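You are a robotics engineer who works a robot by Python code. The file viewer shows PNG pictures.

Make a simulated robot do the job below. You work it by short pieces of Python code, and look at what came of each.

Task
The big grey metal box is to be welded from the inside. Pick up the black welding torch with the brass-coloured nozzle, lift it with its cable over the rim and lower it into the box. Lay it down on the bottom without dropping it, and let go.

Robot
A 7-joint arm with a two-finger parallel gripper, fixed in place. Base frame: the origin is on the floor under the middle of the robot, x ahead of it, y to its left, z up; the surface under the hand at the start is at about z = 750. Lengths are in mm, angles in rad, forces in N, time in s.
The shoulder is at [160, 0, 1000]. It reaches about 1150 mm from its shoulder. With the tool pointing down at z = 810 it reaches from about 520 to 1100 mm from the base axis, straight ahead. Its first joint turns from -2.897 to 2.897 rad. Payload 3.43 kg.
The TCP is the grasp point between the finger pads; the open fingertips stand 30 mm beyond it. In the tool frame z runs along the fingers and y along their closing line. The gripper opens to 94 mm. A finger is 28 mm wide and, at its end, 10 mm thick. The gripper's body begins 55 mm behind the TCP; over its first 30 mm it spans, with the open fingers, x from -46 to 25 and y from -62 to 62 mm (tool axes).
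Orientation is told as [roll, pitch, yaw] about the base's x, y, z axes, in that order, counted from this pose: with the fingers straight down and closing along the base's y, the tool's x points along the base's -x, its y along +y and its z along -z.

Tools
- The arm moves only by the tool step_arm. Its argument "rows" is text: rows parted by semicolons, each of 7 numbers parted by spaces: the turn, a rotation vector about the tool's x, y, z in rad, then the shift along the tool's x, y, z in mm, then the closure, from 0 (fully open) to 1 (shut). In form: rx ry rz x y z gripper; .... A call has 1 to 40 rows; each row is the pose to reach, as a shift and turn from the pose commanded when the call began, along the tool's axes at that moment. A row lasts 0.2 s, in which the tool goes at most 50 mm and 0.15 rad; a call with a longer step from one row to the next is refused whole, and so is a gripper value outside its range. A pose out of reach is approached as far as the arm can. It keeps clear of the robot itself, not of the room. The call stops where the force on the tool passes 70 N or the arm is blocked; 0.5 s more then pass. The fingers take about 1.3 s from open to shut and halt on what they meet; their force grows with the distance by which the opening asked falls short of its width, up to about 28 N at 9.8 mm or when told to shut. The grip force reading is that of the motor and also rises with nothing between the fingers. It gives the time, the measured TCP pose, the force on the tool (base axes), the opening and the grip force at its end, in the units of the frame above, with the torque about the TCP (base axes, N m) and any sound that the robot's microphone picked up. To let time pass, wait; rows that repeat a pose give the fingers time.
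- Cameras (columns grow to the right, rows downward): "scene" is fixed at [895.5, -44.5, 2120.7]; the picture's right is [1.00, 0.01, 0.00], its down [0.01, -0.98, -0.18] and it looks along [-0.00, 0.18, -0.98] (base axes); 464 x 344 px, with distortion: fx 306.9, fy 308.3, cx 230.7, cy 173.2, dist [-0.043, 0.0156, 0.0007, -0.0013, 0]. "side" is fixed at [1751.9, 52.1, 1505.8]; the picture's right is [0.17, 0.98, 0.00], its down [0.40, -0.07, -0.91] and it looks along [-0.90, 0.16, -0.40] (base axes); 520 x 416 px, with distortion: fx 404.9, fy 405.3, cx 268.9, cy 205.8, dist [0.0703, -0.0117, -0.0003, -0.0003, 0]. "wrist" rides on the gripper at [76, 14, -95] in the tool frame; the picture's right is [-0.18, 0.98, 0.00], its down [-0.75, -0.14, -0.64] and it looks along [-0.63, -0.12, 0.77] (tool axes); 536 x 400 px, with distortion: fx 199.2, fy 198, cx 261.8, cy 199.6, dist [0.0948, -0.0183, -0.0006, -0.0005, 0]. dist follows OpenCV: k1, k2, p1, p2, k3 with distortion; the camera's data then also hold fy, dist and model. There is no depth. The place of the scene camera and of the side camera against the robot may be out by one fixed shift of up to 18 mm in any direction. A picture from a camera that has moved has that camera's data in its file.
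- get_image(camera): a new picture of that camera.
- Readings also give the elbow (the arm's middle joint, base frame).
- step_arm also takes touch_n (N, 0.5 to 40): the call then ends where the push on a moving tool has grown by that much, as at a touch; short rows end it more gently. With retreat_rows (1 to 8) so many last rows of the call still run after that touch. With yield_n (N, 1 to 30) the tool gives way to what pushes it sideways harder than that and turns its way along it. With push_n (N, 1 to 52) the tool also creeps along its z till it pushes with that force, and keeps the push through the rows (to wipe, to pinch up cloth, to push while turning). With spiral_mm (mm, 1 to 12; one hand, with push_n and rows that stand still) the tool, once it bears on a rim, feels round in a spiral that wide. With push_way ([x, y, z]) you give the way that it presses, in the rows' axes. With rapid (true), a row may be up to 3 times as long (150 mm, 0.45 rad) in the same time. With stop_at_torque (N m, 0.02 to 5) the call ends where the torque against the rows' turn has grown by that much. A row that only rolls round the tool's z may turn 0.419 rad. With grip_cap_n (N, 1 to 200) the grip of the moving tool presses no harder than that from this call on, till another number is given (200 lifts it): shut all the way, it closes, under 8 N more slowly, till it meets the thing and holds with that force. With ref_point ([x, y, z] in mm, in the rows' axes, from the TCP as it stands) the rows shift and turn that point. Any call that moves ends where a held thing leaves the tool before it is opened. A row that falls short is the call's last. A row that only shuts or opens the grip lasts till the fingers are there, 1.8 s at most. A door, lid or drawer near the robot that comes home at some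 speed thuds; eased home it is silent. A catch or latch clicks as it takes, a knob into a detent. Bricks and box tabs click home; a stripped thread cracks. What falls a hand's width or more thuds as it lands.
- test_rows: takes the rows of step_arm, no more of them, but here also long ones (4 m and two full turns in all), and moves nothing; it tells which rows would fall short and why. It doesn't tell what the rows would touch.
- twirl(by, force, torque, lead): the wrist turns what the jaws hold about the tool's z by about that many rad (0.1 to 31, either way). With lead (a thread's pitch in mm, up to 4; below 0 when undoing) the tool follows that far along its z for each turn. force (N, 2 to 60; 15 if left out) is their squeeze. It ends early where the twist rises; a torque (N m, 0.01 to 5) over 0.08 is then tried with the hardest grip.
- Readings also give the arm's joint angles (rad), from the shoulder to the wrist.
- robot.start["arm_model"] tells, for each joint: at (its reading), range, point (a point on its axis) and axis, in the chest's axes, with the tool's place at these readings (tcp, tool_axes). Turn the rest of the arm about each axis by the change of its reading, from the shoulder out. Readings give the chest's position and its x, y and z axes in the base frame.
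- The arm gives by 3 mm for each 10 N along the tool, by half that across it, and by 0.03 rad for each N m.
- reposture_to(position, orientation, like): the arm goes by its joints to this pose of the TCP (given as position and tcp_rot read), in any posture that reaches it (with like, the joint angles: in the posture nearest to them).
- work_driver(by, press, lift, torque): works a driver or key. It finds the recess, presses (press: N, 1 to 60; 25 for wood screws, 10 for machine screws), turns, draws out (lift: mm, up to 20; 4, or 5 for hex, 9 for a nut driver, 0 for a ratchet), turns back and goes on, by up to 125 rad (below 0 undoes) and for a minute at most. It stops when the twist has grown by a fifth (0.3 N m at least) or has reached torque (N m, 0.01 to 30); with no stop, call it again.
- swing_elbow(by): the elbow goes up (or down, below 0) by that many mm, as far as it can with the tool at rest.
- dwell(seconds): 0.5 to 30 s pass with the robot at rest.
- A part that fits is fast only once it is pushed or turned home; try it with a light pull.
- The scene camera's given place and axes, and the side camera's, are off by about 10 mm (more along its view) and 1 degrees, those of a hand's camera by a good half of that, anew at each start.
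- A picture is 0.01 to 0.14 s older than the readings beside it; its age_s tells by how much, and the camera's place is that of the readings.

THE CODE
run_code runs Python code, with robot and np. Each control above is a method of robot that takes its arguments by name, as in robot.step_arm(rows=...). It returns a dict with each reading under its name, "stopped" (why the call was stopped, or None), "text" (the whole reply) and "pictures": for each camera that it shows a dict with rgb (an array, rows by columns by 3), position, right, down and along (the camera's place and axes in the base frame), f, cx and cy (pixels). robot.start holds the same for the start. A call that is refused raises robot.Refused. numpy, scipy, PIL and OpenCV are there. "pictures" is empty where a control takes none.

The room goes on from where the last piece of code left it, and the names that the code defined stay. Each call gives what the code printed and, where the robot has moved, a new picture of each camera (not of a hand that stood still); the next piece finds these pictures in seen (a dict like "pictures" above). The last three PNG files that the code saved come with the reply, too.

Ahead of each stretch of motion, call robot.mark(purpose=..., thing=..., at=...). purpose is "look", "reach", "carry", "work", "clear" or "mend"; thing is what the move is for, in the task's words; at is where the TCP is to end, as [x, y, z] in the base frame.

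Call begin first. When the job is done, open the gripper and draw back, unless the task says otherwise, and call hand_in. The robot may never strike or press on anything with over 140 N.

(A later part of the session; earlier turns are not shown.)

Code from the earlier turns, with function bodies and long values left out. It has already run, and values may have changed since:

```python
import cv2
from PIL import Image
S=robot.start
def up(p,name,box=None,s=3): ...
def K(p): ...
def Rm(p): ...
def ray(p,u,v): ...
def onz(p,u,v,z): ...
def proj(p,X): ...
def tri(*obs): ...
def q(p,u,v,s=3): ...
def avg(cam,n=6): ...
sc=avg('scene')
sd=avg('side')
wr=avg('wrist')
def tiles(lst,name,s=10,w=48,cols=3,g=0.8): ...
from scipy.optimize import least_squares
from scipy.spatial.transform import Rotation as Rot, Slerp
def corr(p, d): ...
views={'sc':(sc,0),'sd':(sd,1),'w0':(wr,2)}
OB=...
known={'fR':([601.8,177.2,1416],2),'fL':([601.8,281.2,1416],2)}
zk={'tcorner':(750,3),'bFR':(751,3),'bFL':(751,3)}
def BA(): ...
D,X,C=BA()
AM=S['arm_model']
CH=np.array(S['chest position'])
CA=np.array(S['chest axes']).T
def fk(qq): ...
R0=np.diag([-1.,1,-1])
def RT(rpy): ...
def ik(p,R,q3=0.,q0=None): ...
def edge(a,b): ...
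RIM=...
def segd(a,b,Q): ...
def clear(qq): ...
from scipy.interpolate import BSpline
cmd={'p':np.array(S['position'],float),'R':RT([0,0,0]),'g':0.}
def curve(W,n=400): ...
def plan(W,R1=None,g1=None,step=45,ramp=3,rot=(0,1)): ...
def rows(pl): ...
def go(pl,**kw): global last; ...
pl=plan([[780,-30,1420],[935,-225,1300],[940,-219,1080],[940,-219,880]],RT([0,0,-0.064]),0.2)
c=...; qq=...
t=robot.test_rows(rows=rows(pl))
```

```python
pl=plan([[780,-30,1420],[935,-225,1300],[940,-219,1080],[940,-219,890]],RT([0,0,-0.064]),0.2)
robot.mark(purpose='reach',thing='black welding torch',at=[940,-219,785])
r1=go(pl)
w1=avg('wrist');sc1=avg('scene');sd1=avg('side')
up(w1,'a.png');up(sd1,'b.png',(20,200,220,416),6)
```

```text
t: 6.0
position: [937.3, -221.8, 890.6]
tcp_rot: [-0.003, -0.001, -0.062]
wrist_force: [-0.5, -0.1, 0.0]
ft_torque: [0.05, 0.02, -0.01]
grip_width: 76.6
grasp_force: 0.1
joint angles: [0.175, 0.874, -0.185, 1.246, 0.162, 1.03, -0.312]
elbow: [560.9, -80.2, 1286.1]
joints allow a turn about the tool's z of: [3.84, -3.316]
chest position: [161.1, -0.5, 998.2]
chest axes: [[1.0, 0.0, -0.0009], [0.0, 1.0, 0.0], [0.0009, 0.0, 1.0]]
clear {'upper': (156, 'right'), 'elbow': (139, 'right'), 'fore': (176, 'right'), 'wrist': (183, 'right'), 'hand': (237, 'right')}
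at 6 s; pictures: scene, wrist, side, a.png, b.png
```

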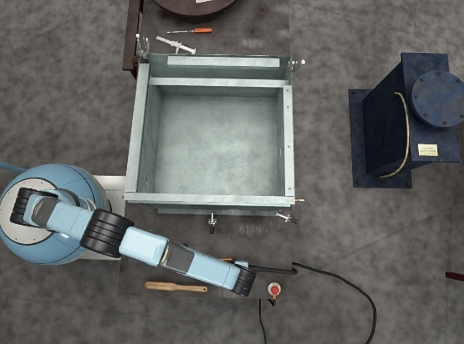

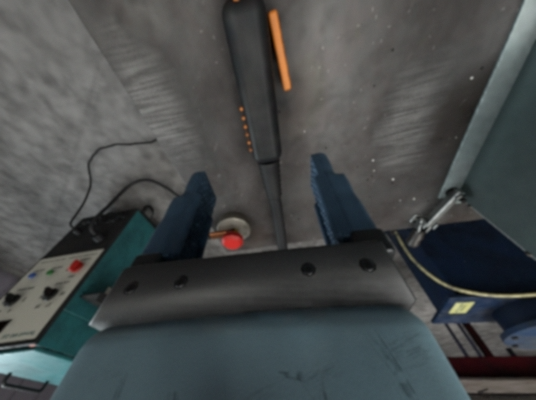

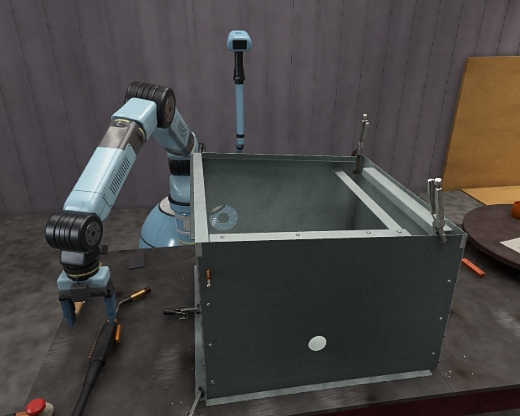

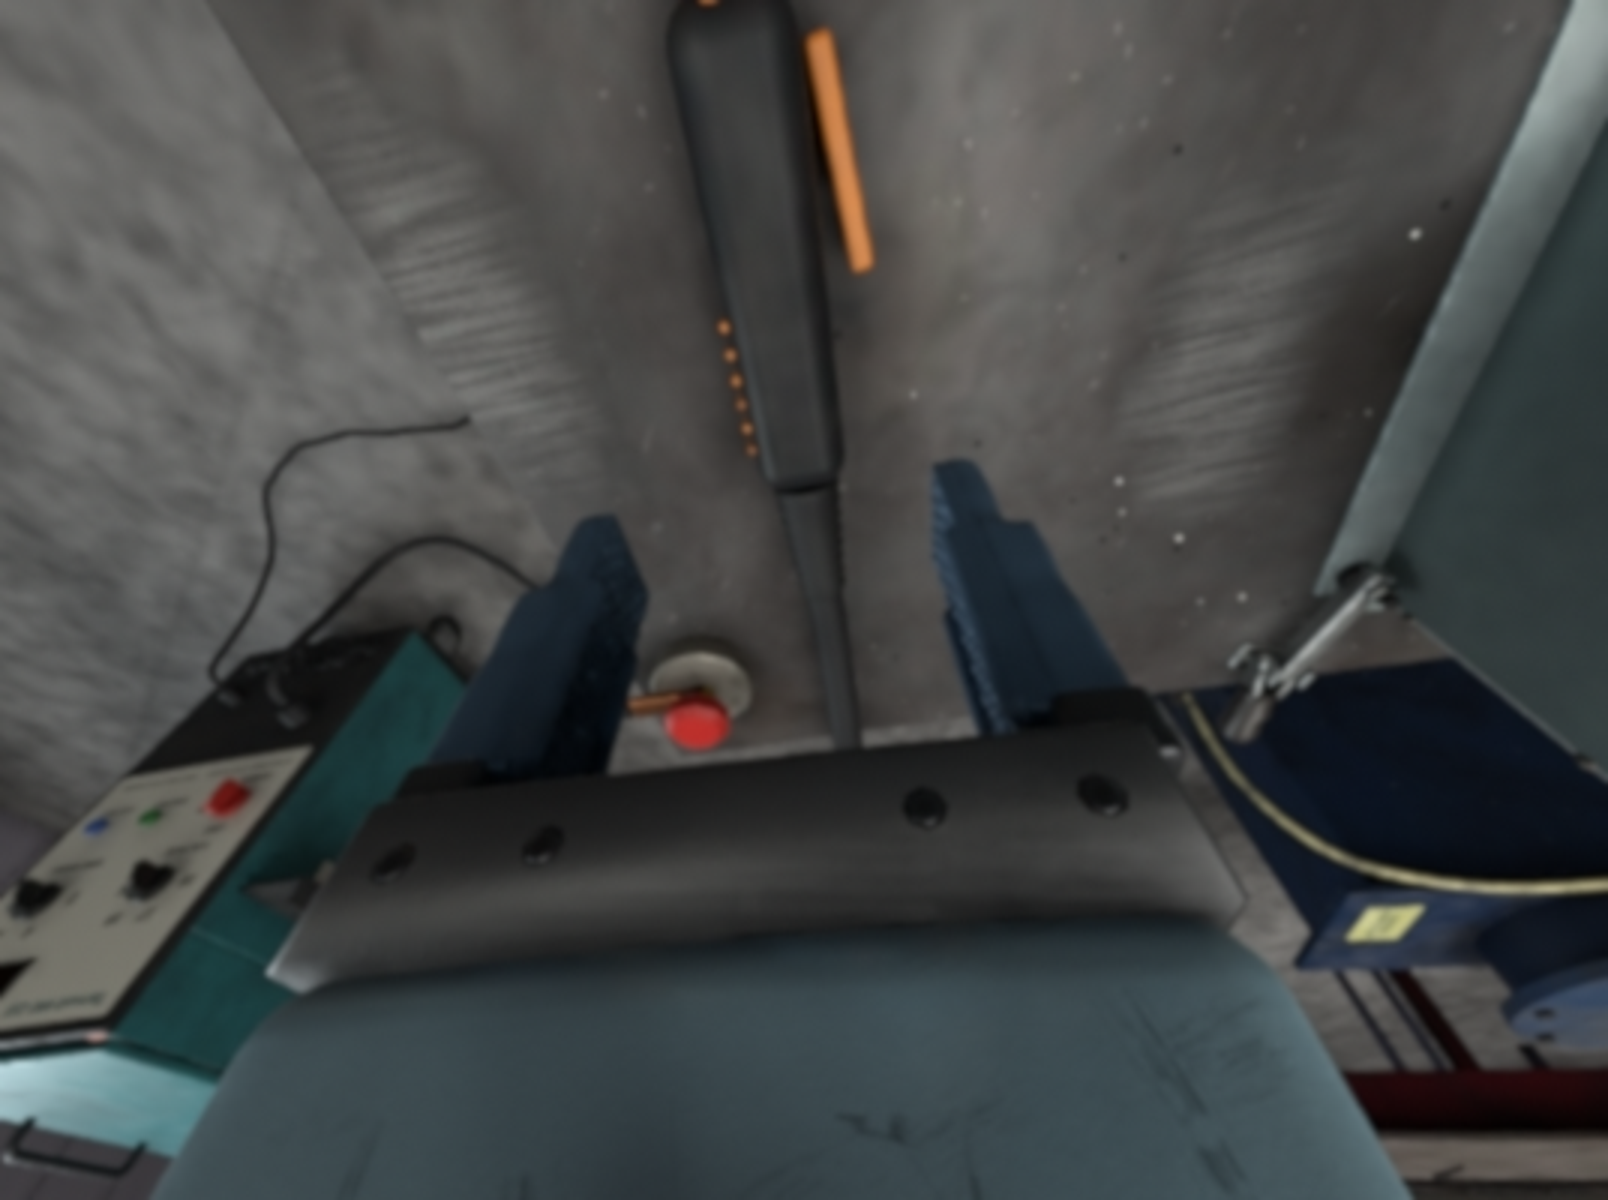

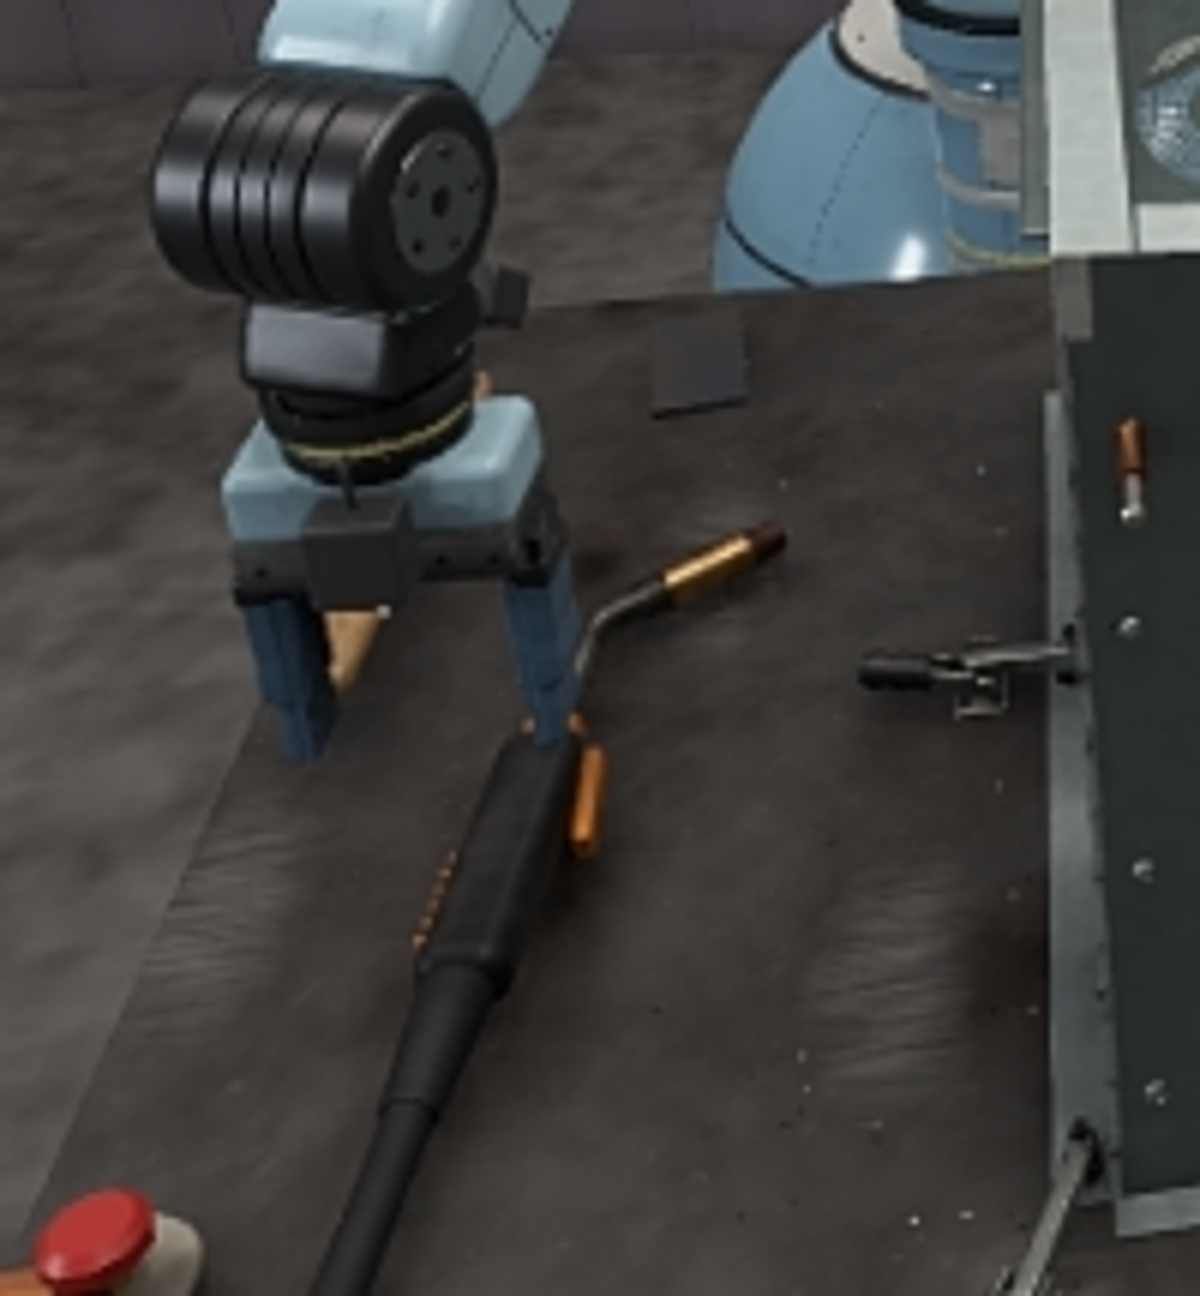

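```python
views['w1']=(w1,2)
def d3(u,v): return ((u+.5)/3-.5,(v+.5)/3-.5)
def d6(u,v): return (20+(u+.5)/6-.5,200+(v+.5)/6-.5)
p1=np.array(r1['position']);R1=RT(r1['tcp_rot']);gw=r1['grip_width']/2
OB['trigend']['w1']=d3(863,270);OB['red']['w1']=d3(697,724);OB['hend']['w1']=d3(803,483)
OB['spark']={'sd':d6(914,1221),'w1':d3(1179,538)}
OB['spark2']={'sd':d6(967,1215),'w1':d3(1242,597)}
OB['dotA']={'sd':(95,341.7),'w1':d3(724,327)};OB['dotB']={'sd':(89.3,356.5),'w1':d3(752,451)}
OB['spark3']={'sc':(165+913.5/9-.5,200+274.5/9-.5),'w1':d3(1415,234)}
for n in('spark','spark2','spark3'): zk[n]=(751,4)
OB['gR']={'sd':d6(303,760)};OB['gL']={'sd':d6(549,743)}
known['gR']=(p1+R1@[-12,-gw-5,30],2);known['gL']=(p1+R1@[-12,gw+5,30],2)
OB['iR']={'w1':d3(613,514)};OB['iL']={'w1':d3(933,463)}
known['iR']=(p1+R1@[14,-gw,30],1);known['iL']=(p1+R1@[14,gw,30],1)
D,X,C=BA()
for z in(768,775):
    print(z,[onz(C['w1'],*d3(u,v),z).round(1)[:2] for u,v in[(668,45),(798,30),(700,200),(823,200),(727,320),(835,320),(762,470),(843,460),(863,270)]])
qq,c=ik(np.array([940,-220,784]),RT([0,0,-0.064]),q3=-0.2,q0=r1['joint angles']);print(clear(qq))
qq,c=ik(np.array([940,-220,784]),RT([0,0,-0.064]),q3=-0.3,q0=r1['joint angles']);print(clear(qq))
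P,A,t,R=fk(r1['joint angles']);print(P[3],t)
im=cv2.resize(sd1['rgb'].astype(np.uint8),None,fx=4,fy=4,interpolation=cv2.INTER_CUBIC)
im2=cv2.resize(sc1['rgb'].astype(np.uint8),None,fx=4,fy=4,interpolation=cv2.INTER_CUBIC)
e1=np.cross(A[3],[0,0,1]);e1/=np.linalg.norm(e1);e2=np.cross(A[3],e1)
for s_ in(-60,60):
    Q=[P[3]+A[3]*s_+62*(np.cos(a)*e1+np.sin(a)*e2) for a in np.linspace(0,6.28,40)]
    for I,c_ in((im,'sd'),(im2,'sc')):
        for uv in proj(C[c_],Q): cv2.circle(I,tuple(((uv+.5)*4).astype(int)),2,(255,0,0),-1)
Image.fromarray(np.hstack([im[250:850,350:950],im2[650:1250,150:750]])).save('a.png')
```

```text
[[  1.651  11.955 -16.46    0.002   0.002   0.009]
 [-11.773  10.61   -1.13    0.004  -0.007   0.005]
 [ -0.101  -6.332 -10.518   0.001  -0.001   0.006]]
rNR [ 544.8   25.8 1138.8] {'sc': [-0.4, 0.3], 'sd': [-0.0, 0.1], 'w0': [0.2, 0.0]}
rNRi [ 545.    50.7 1137.3] {'sc': [-0.2, -0.2], 'sd': [0.1, 0.2], 'w0': [-0.1, 0.1]}
rFR [1102.5   24.5 1138.3] {'sc': [-0.0, -0.1], 'sd': [-0.0, -0.1]}
rFRi [1071.    51.4 1135.9] {'sc': [-0.0, -0.2], 'sd': [-0.1, 0.0]}
rivet [1086.2   74.2 1135.2] {'sc': [-0.0, 0.2], 'sd': [0.1, -0.0]}
rFL [1105.   565.1 1109. ] {'sc': [-0.1, 0.2], 'sd': [-0.0, -0.1]}
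ribN [ 649.5  528.5 1098.9] {'sc': [0.2, 0.2], 'sd': [-0.6, 0.2], 'w0': [0.4, 0.1]}
ribN2 [ 651.1  563.2 1099.7] {'sc': [0.4, 0.2], 'sd': [-0.3, 0.0], 'w0': [0.2, -0.0]}
ribF [1062.9  563.2 1097.3] {'sc': [-0.0, 0.1], 'sd': [0.0, -0.0]}
nflL [ 546.8  533.8 1099.2] {'sc': [-0.0, -0.1], 'w0': [-0.0, -0.0]}
nflLi [ 585.8  525.9 1112.1] {'sc': [-0.0, -0.1], 'w0': [-0.0, -0.0]}
nflRi [ 585.2   53.6 1141. ] {'sc': [0.5, -0.3], 'w0': [-0.2, -0.1]}
collar [ 828.8 -209.8  773. ] {'sc': [0.2, -0.2], 'sd': [-0.1, -0.1], 'w0': [0.0, -0.2]}
bend [ 747.7 -203.5  766.7] {'sc': [0.0, 0.2], 'sd': [0.1, -0.0]}
tip [ 692.6 -126.8  767.6] {'sc': [-0.0, -0.2], 'sd': [-0.1, 0.0]}
trigend [ 903.7 -186.6  769.8] {'sc': [0.2, 0.2], 'sd': [0.1, -0.0], 'w1': [-0.0, -0.0]}
hend [ 967.9 -220.7  779.6] {'sc': [0.1, 0.4], 'sd': [-0.5, -0.1], 'w1': [0.3, -0.1]}
tcorner [ 414.  -347.3  749.8] {'sc': [-0.0, 0.2], 'sd': [0.2, -0.2], 'w0': [-0.1, 0.1]}
brush [ 790.3 -309.1  790.8] {'sc': [0.1, 0.1], 'sd': [0.2, 0.0], 'w0': [-0.1, -0.0]}
red [1085.8 -305.2  792.7] {'sc': [0.0, -0.0], 'sd': [0.2, 0.1], 'w1': [-0.2, 0.1]}
fR [ 602.2  176.2 1414.6] {'sc': [-0.1, 0.1], 'sd': [0.4, -0.3]}
fL [ 601.9  281.4 1414.5] {'sd': [-0.0, -0.3]}
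hole [1104.8  266.3  870. ] {'sd': [-0.0, 0.0], 'w0': [0.0, 0.0]}
bFR [1101.4   25.2  750.9] {'sd': [-0.0, 0.1]}
bFL [1103.8  564.2  751. ] {'sd': [0.1, 0.1]}
sdr [781.6 916.1 761.7] {'sc': [-0.0, -0.7], 'sd': [-0.0, -0.0], 'w0': [-0.2, -0.1]}
spark [1075.8  -49.   726.3] {'sd': [0.1, -0.2], 'w1': [-0.1, 0.1]}
spark2 [1099.5  -28.9  751.2] {'sd': [-0.4, 0.2], 'w1': [0.2, -0.1]}
dotA [ 907.3 -234.   776.8] {'sd': [0.1, 0.0], 'w1': [-0.1, 0.0]}
dotB [ 952.7 -237.8  774.5] {'sd': [0.1, 0.0], 'w1': [-0.0, 0.0]}
spark3 [944.8 -16.1 753.7] {'sc': [-24.4, -10.9], 'w1': [-0.1, 0.1]}
gR [ 946.1 -266.3  861.7] {'sd': [0.1, 0.2]}
gL [ 951.7 -179.2  860.7] {'sd': [-0.0, 0.1]}
iR [ 921.  -259.8  861. ] {'w1': [0.1, -0.1]}
iL [ 925.9 -181.7  860.7] {'w1': [-0.2, -0.0]}
768 [array([ 842. , -228.3]), array([ 847.4, -194.7]), array([ 874.4, -231.4]), array([ 883.2, -195.4]), array([ 907.6, -233.8]), array([ 916.4, -198. ]), array([ 964.6, -237.3]), array([ 968.1, -204.5]), array([ 904.2, -186.5])]
775 [array([ 842.4, -227.4]), array([ 847.6, -194.8]), array([ 873.7, -230.3]), array([ 882.3, -195.5]), array([ 905.9, -232.6]), array([ 914.5, -198. ]), array([ 961.1, -236.1]), array([ 964.5, -204.3]), array([ 902.6, -186.8])]
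{'upper': (113, 'right'), 'elbow': (84, 'right'), 'fore': (140, 'right'), 'wrist': (233, 'right'), 'hand': (277, 'right')}
{'upper': (98, 'right'), 'elbow': (70, 'right'), 'fore': (123, 'right'), 'wrist': (235, 'right'), 'hand': (277, 'right')}
[ 561.69804263  -79.44657057 1287.22363872] [ 938.55756526 -222.40318994  893.50943452]
at 6 s; pictures: a.png
```

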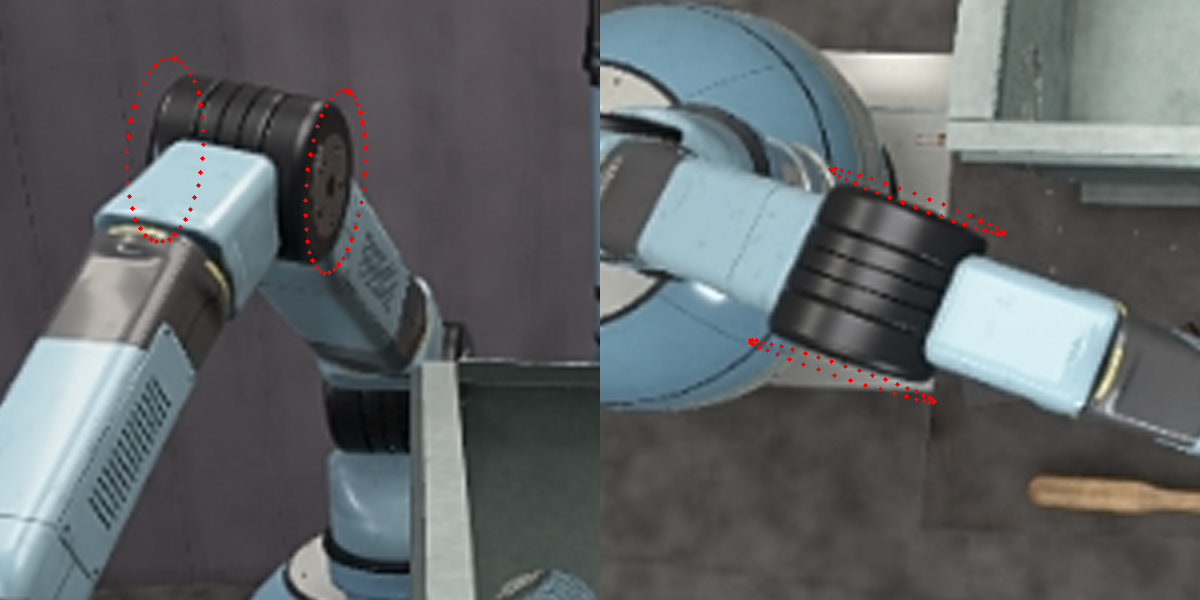

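```python
cmd['p']=np.array(r1['position'],float);cmd['R']=RT([-0.002,-0.001,-0.063])
robot.mark(purpose='reach',thing='black welding torch',at=[938,-218.5,785])
r2=go(plan([[938,-218.5,785]],RT([0,0,-0.077]),0.3,step=25,ramp=3))
w2=robot.get_image(camera='wrist')['pictures']['wrist'];up(w2,'a.png')
up(robot.get_image(camera='side')['pictures']['side'],'b.png',(20,80,260,416),4)
```

```text
t: 8.2
position: [937.0, -214.6, 783.5]
tcp_rot: [0.001, 0.003, -0.078]
wrist_force: [0.1, 0.2, 0.2]
ft_torque: [-0.01, -0.02, -0.01]
grip_width: 64.3
grasp_force: 0.1
joint angles: [0.18, 0.991, -0.164, 1.274, 0.178, 0.894, -0.304]
elbow: [591.2, -85.2, 1237.2]
joints allow a turn about the tool's z of: [3.84, -3.316]
chest position: [161.0, -0.5, 998.2]
chest axes: [[1.0, 0.0, -0.0008], [0.0, 1.0, 0.0], [0.0008, 0.0, 1.0]]
clear {'upper': (120, 'right'), 'elbow': (92, 'right'), 'fore': (146, 'right'), 'wrist': (228, 'right'), 'hand': (273, 'right')}
at 8 s; pictures: scene, wrist, side, a.png, b.png
```

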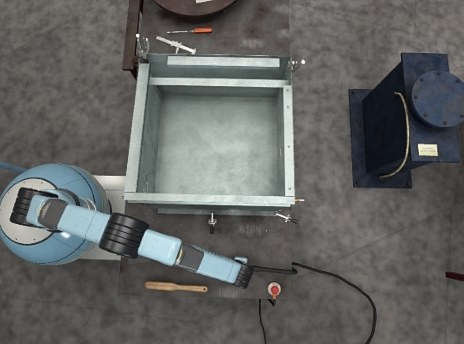

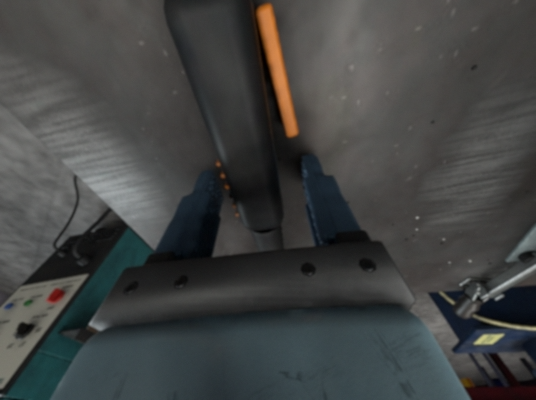

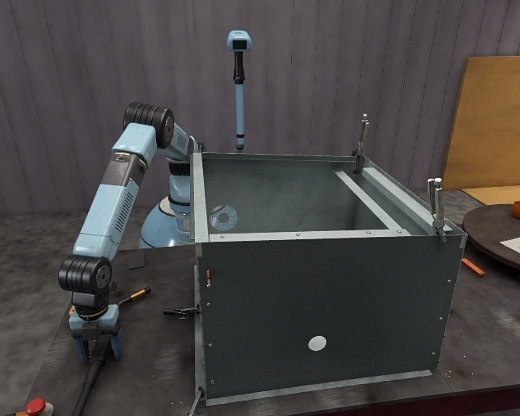

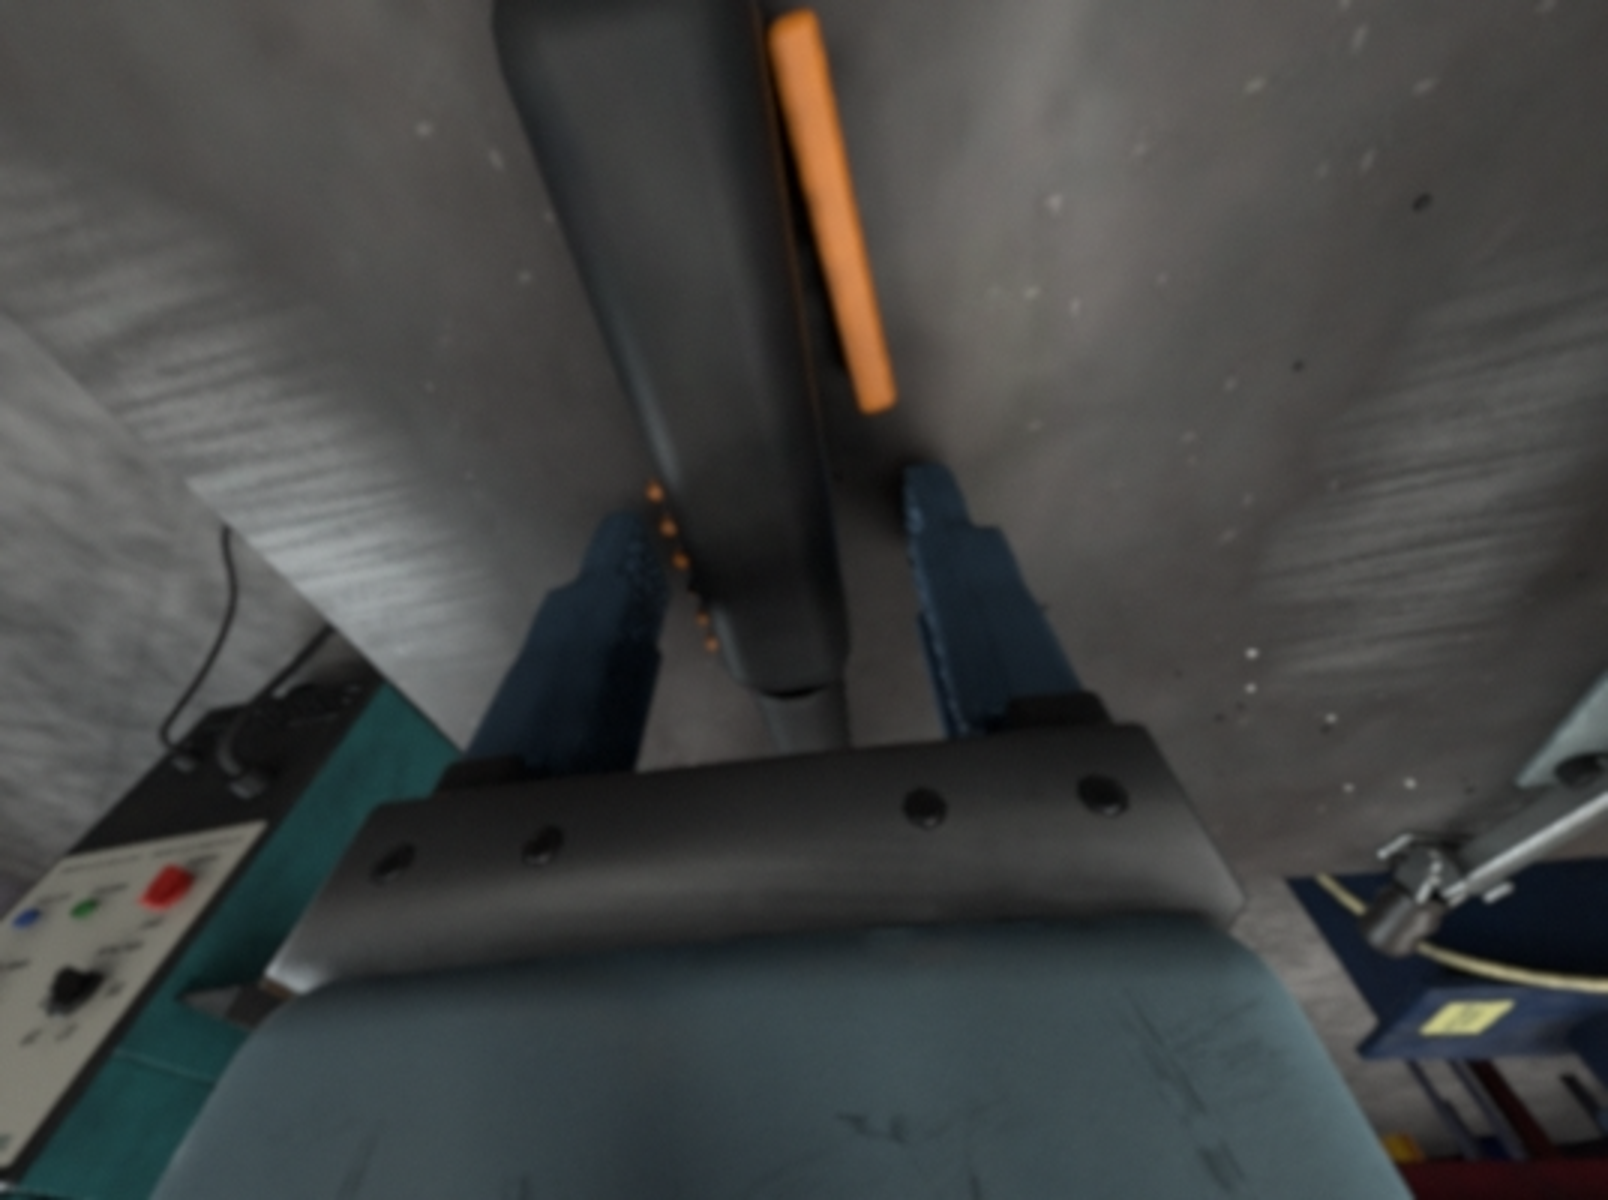

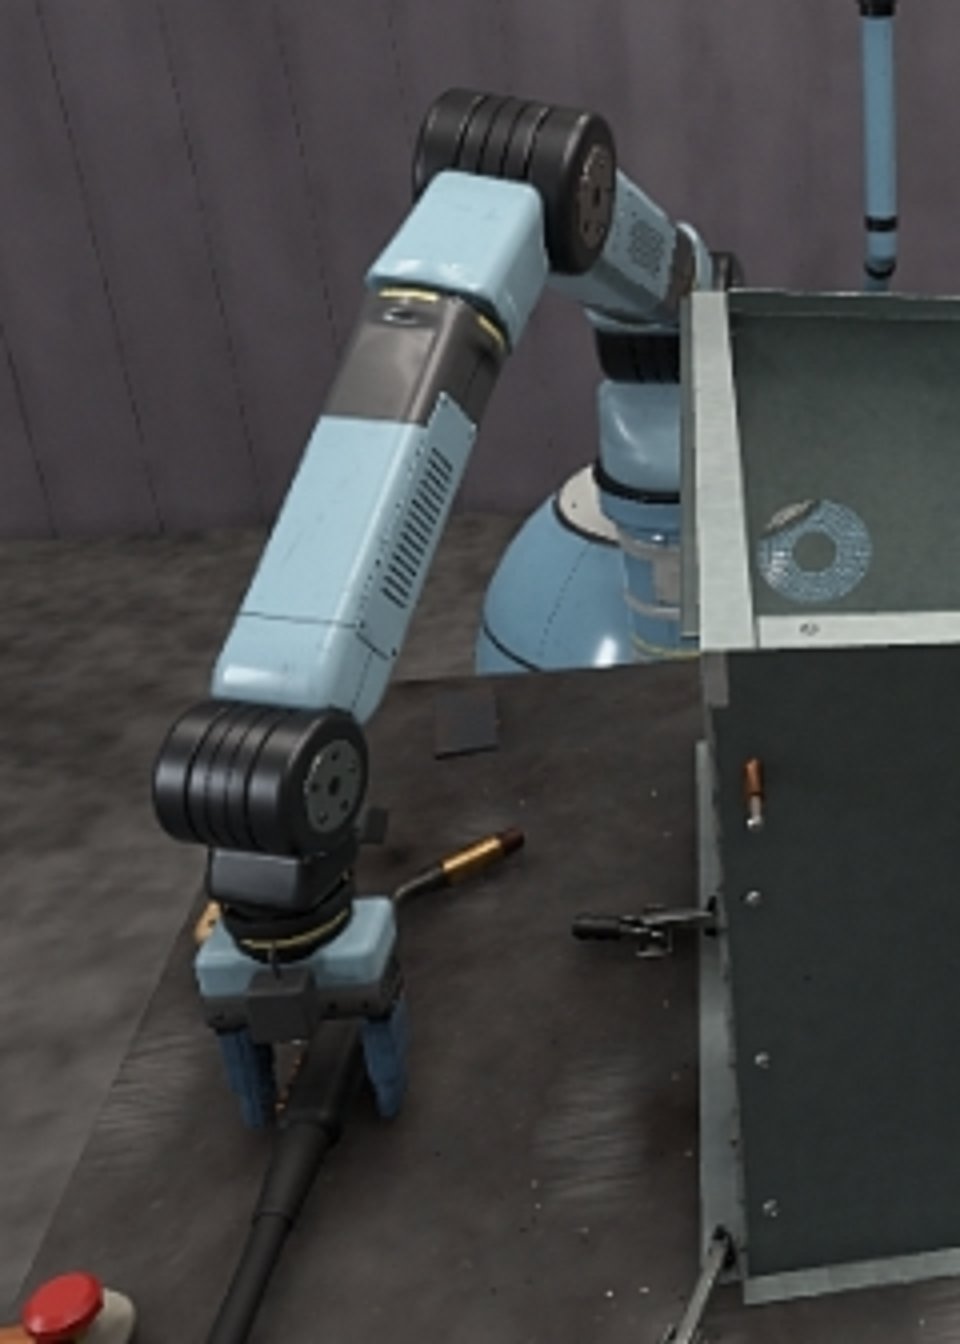

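```python
cmd['p']=np.array([938,-216,784.])
robot.mark(purpose='reach',thing='black welding torch',at=[938,-218.5,784])
pg=np.array([938,-218.5,784.])
r3=go([(pg,cmd['R'],0.4),(pg,cmd['R'],1.0)])
w3=robot.get_image(camera='wrist')['pictures']['wrist'];up(w3,'a.png',(130,0,400,270),4)
```

```text
t: 9.1
position: [938.2, -218.6, 785.3]
tcp_rot: [0.001, 0.005, -0.078]
wrist_force: [1.8, 0.5, 1.3]
ft_torque: [-0.06, -0.04, 0.01]
grip_width: 35.8
grasp_force: 28.2
joint angles: [0.183, 0.995, -0.164, 1.267, 0.178, 0.899, -0.307]
elbow: [591.0, -87.3, 1236.4]
joints allow a turn about the tool's z of: [3.84, -3.316]
chest position: [161.1, -0.5, 998.2]
chest axes: [[1.0, 0.0, -0.0009], [0.0, 1.0, 0.0], [0.0009, 0.0, 1.0]]
clear {'upper': (120, 'right'), 'elbow': (91, 'right'), 'fore': (147, 'right'), 'wrist': (231, 'right'), 'hand': (276, 'right')}
at 9 s; pictures: scene, wrist, side, a.png
```

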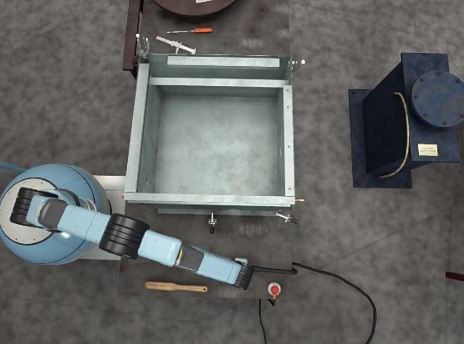

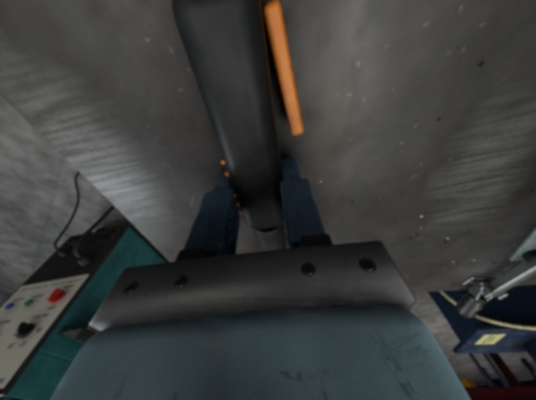

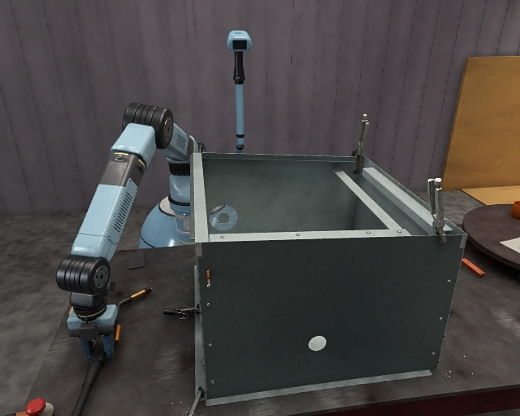

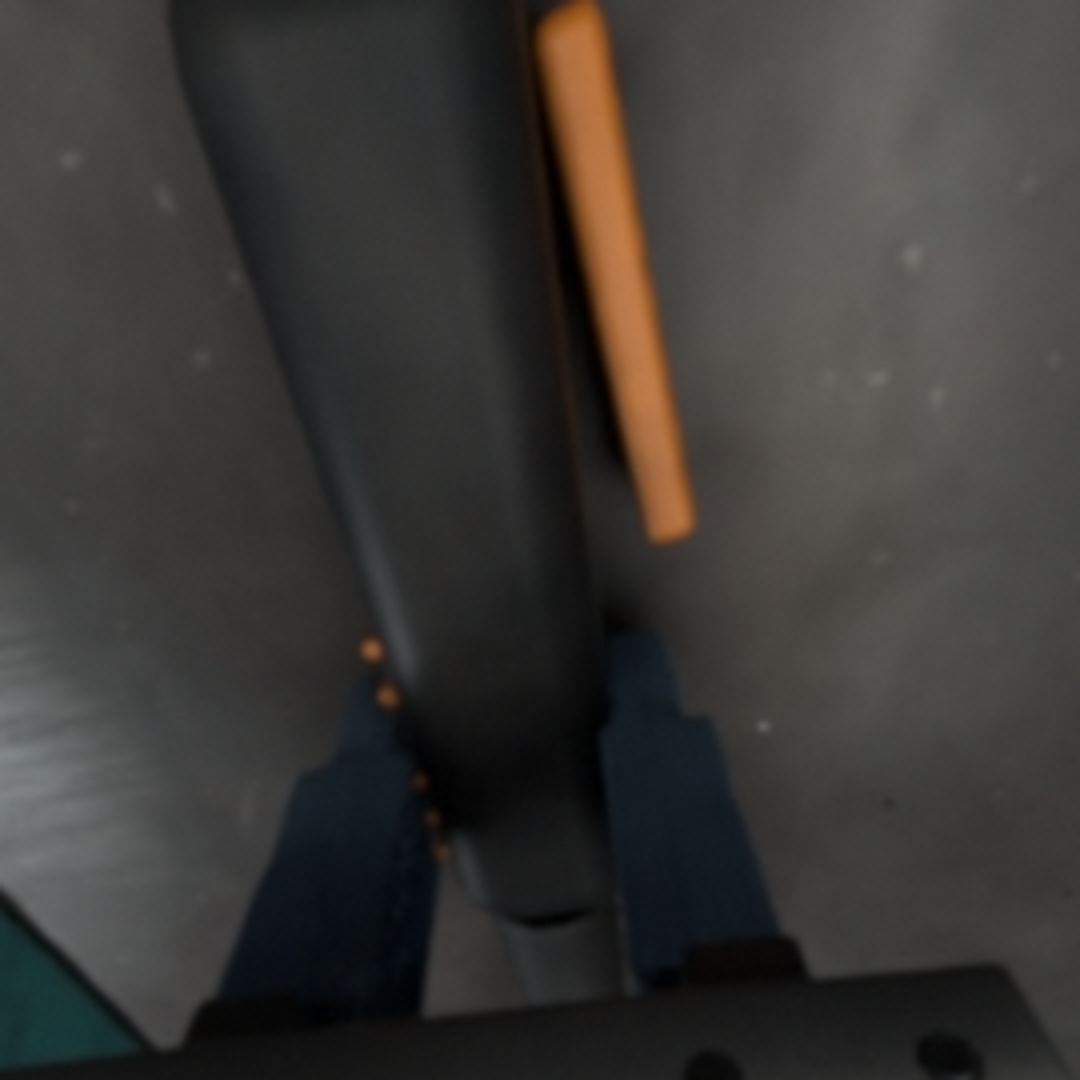

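```python
robot.mark(purpose='carry',thing='black welding torch with its cable',at=[940,-185,1220])
r4=go(plan([[938,-218.5,950],[940,-215,1100],[940,-185,1220]],RT([0,0,-0.1]),step=34,ramp=4))
def look():
    o={c:robot.get_image(camera=c)['pictures'][c] for c in('scene','side','wrist')}
    up(o['scene'],'a.png');up(o['side'],'b.png');up(o['wrist'],'c.png',s=2);return o
L4=look()
```

```text
t: 13.4
position: [941.9, -187.0, 1221.8]
tcp_rot: [0.003, 0.017, -0.101]
wrist_force: [1.2, -0.6, -10.6]
ft_torque: [0.0, 0.48, -0.05]
grip_width: 35.8
grasp_force: 28.0
joint angles: [0.164, 0.761, -0.197, 0.691, 0.136, 1.714, -0.19]
elbow: [527.6, -71.2, 1331.4]
joints allow a turn about the tool's z of: [3.316, -2.967]
chest position: [161.9, -0.9, 998.3]
chest axes: [[1.0, 0.0, -0.0014], [0.0, 1.0, 0.0001], [0.0014, -0.0001, 1.0]]
clear {'upper': (192, 'right'), 'elbow': (182, 'right'), 'fore': (253, 'right'), 'wrist': (322, 'right'), 'hand': (216, 'right')}
at 14 s; pictures: scene, wrist, side, a.png, b.png, c.png
```

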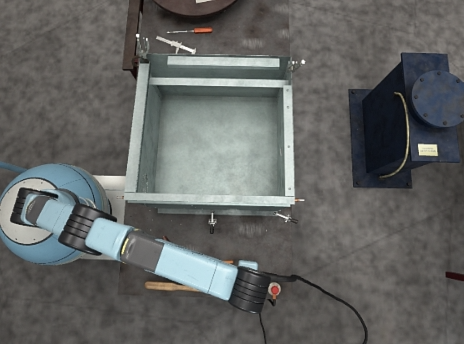

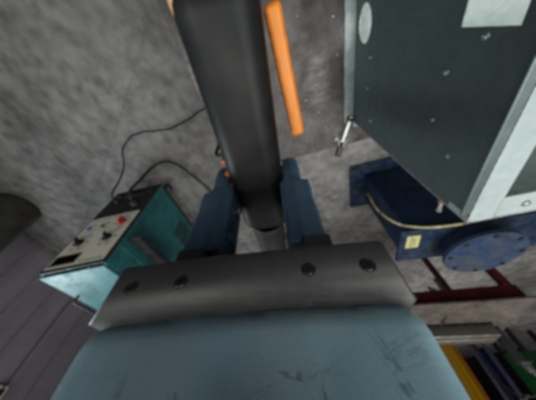

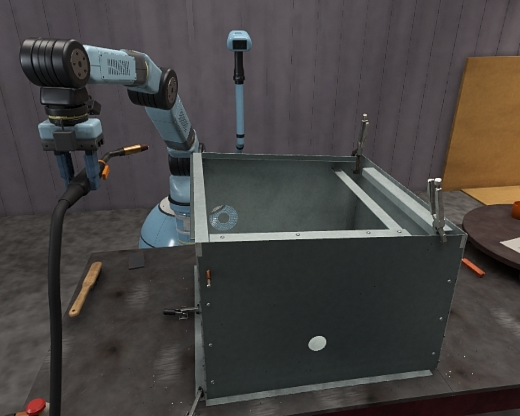

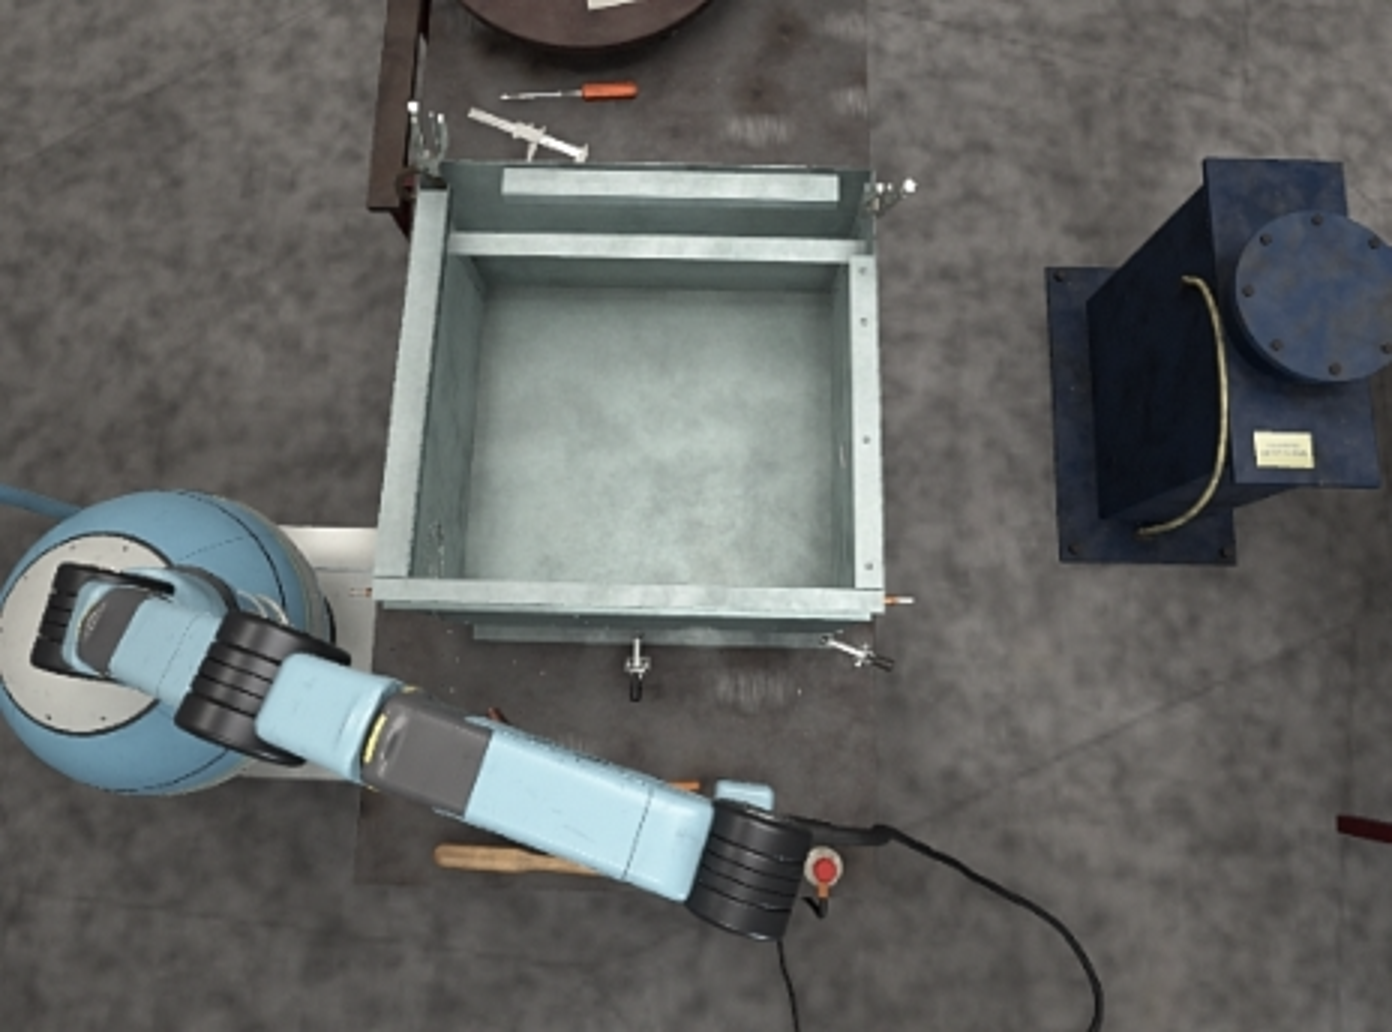

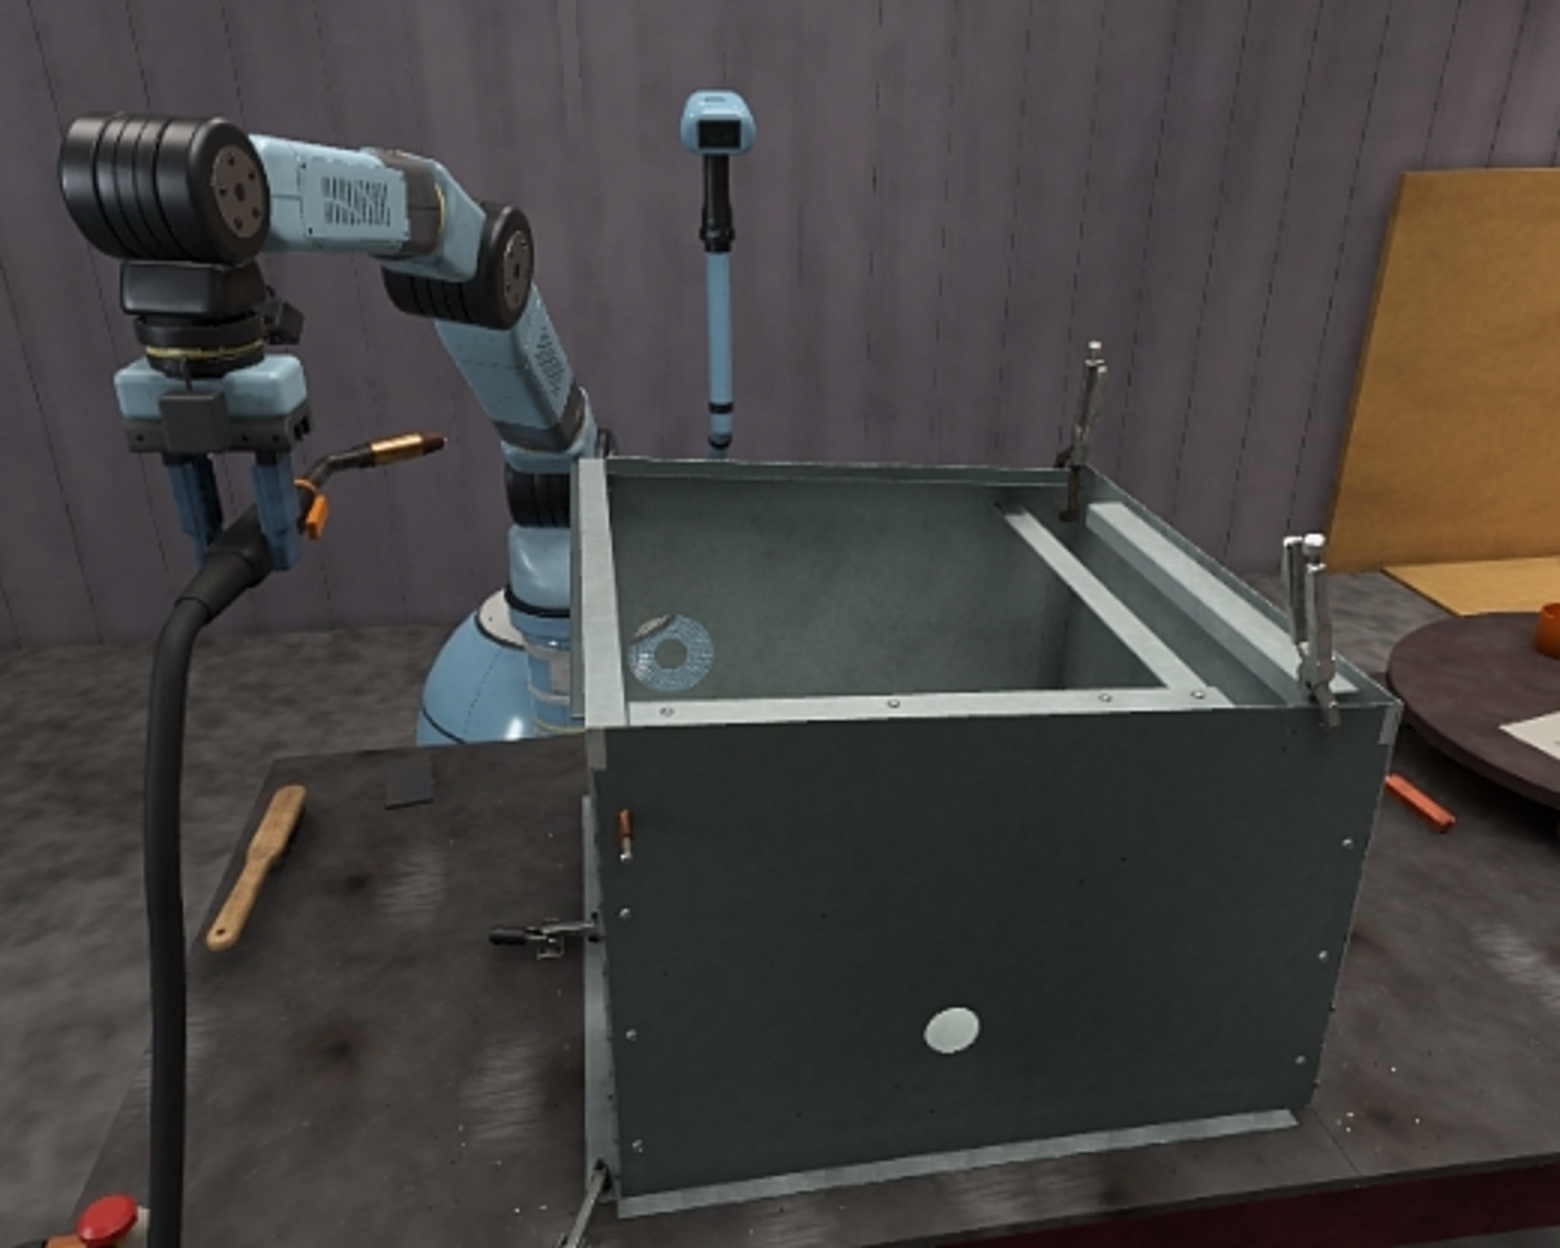

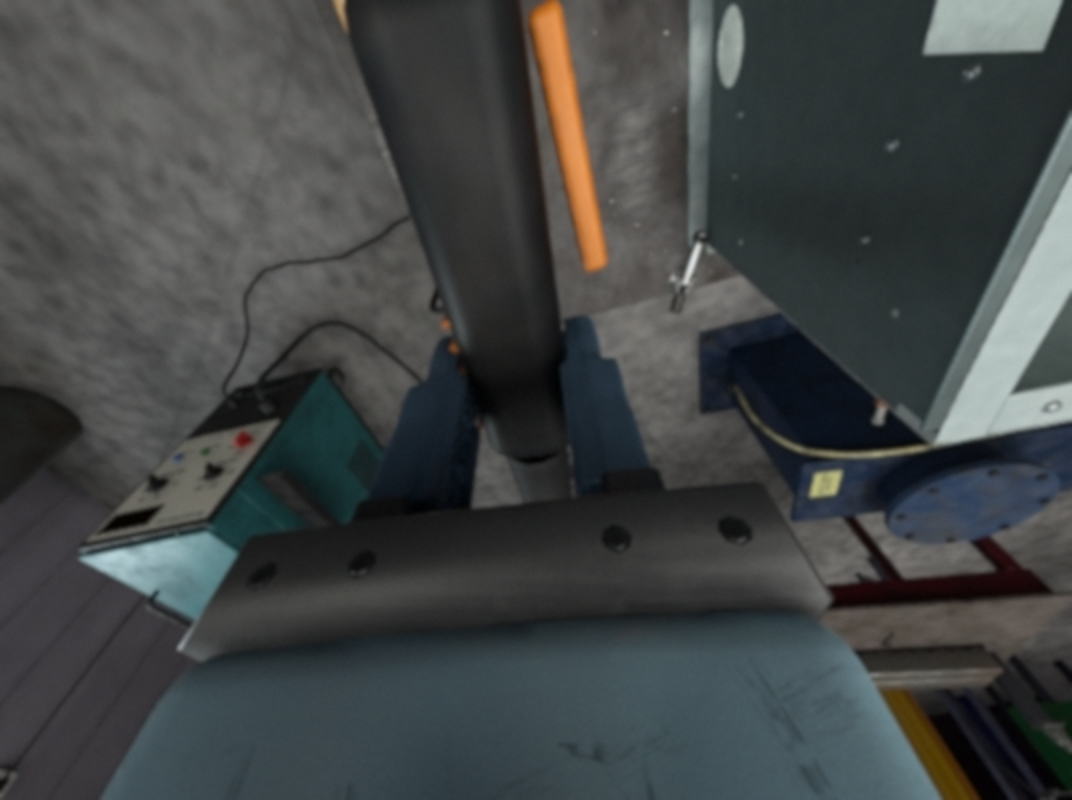

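```python
def ony(p,u,v,y):
    o,d=ray(p,u,v); return o+d*(y-o[1])/d[1]
def cable(sdpts,scpts):
    sp=np.array(scpts,float);sp=np.concatenate([np.linspace(a,b,15) for a,b in zip(sp[:-1],sp[1:])])
    for u,v in sdpts:
        res=[tri(q(C['sd'],u,v),q(C['sc'],*s)) for s in sp]
        e=np.array([r[1][0] for r in res]);idx=[i for i in range(len(e)) if e[i]<6 and e[i]<=e[max(0,i-3):i+4].min()]
        print((u,v),[(res[i][0].round().tolist(),e[i]) for i in idx][:4])
cable([(198,605),(175,660),(163,800),(167,1000),(166,1240)],[(770,820),(810,826),(845,834),(873,836),(882,831)])
print('cleco',tri(q(C['sd'],627,855),(C['sc'],304,199.6),q(corr(L4['wrist'],D[2]),878,422,2)))
print('toggle',tri((C['sc'],297,221.3),q(corr(L4['wrist'],D[2]),676,309,2),q(C['w1'],1240,738),q(corr(w2,D[2]),1385,940)))
print('tip',tri(q(C['sd'],444,441),q(C['sc'],490,710)))
print('blue',tri(q(C['sc'],1061,562),q(corr(L4['wrist'],D[2]),701,412,2)),onz(C['sc'],1061/3,562/3,10))
print(onz(C['sc'],890/3,830/3,8))
up(L4['scene'],'a.png',(240,180,380,344),8)
```

```text
(198, 605) [([1034.0, -194.0, 1203.0], np.float64(0.1)), ([1079.0, -185.0, 1222.0], np.float64(5.9))]
(175, 660) [([1068.0, -201.0, 1184.0], np.float64(0.1)), ([1087.0, -195.0, 1192.0], np.float64(0.5))]
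(163, 800) [([1094.0, -213.0, 1108.0], np.float64(0.6)), ([1094.0, -213.0, 1108.0], np.float64(0.6))]
(167, 1000) [([1107.0, -232.0, 978.0], np.float64(0.1)), ([1127.0, -224.0, 993.0], np.float64(0.2))]
(166, 1240) [([1127.0, -256.0, 807.0], np.float64(0.1)), ([1157.0, -244.0, 840.0], np.float64(2.0))]
cleco (array([1149.3,   44.3, 1076. ]), [0.0, 0.4, 0.4])
toggle (array([1188.5,  -22. ,  768.3]), [1.0, 3.2, 3.2, 1.4])
tip (array([ 695.9,  -85.1, 1203.4]), [0.9, 0.9])
blue (array([1510.8,  101.2,  648.6]), [53.7, 53.7]) [1756.080425    241.79489852   10.        ]
[1345.08247303 -365.49306022    8.        ]
at 14 s; pictures: a.png
```

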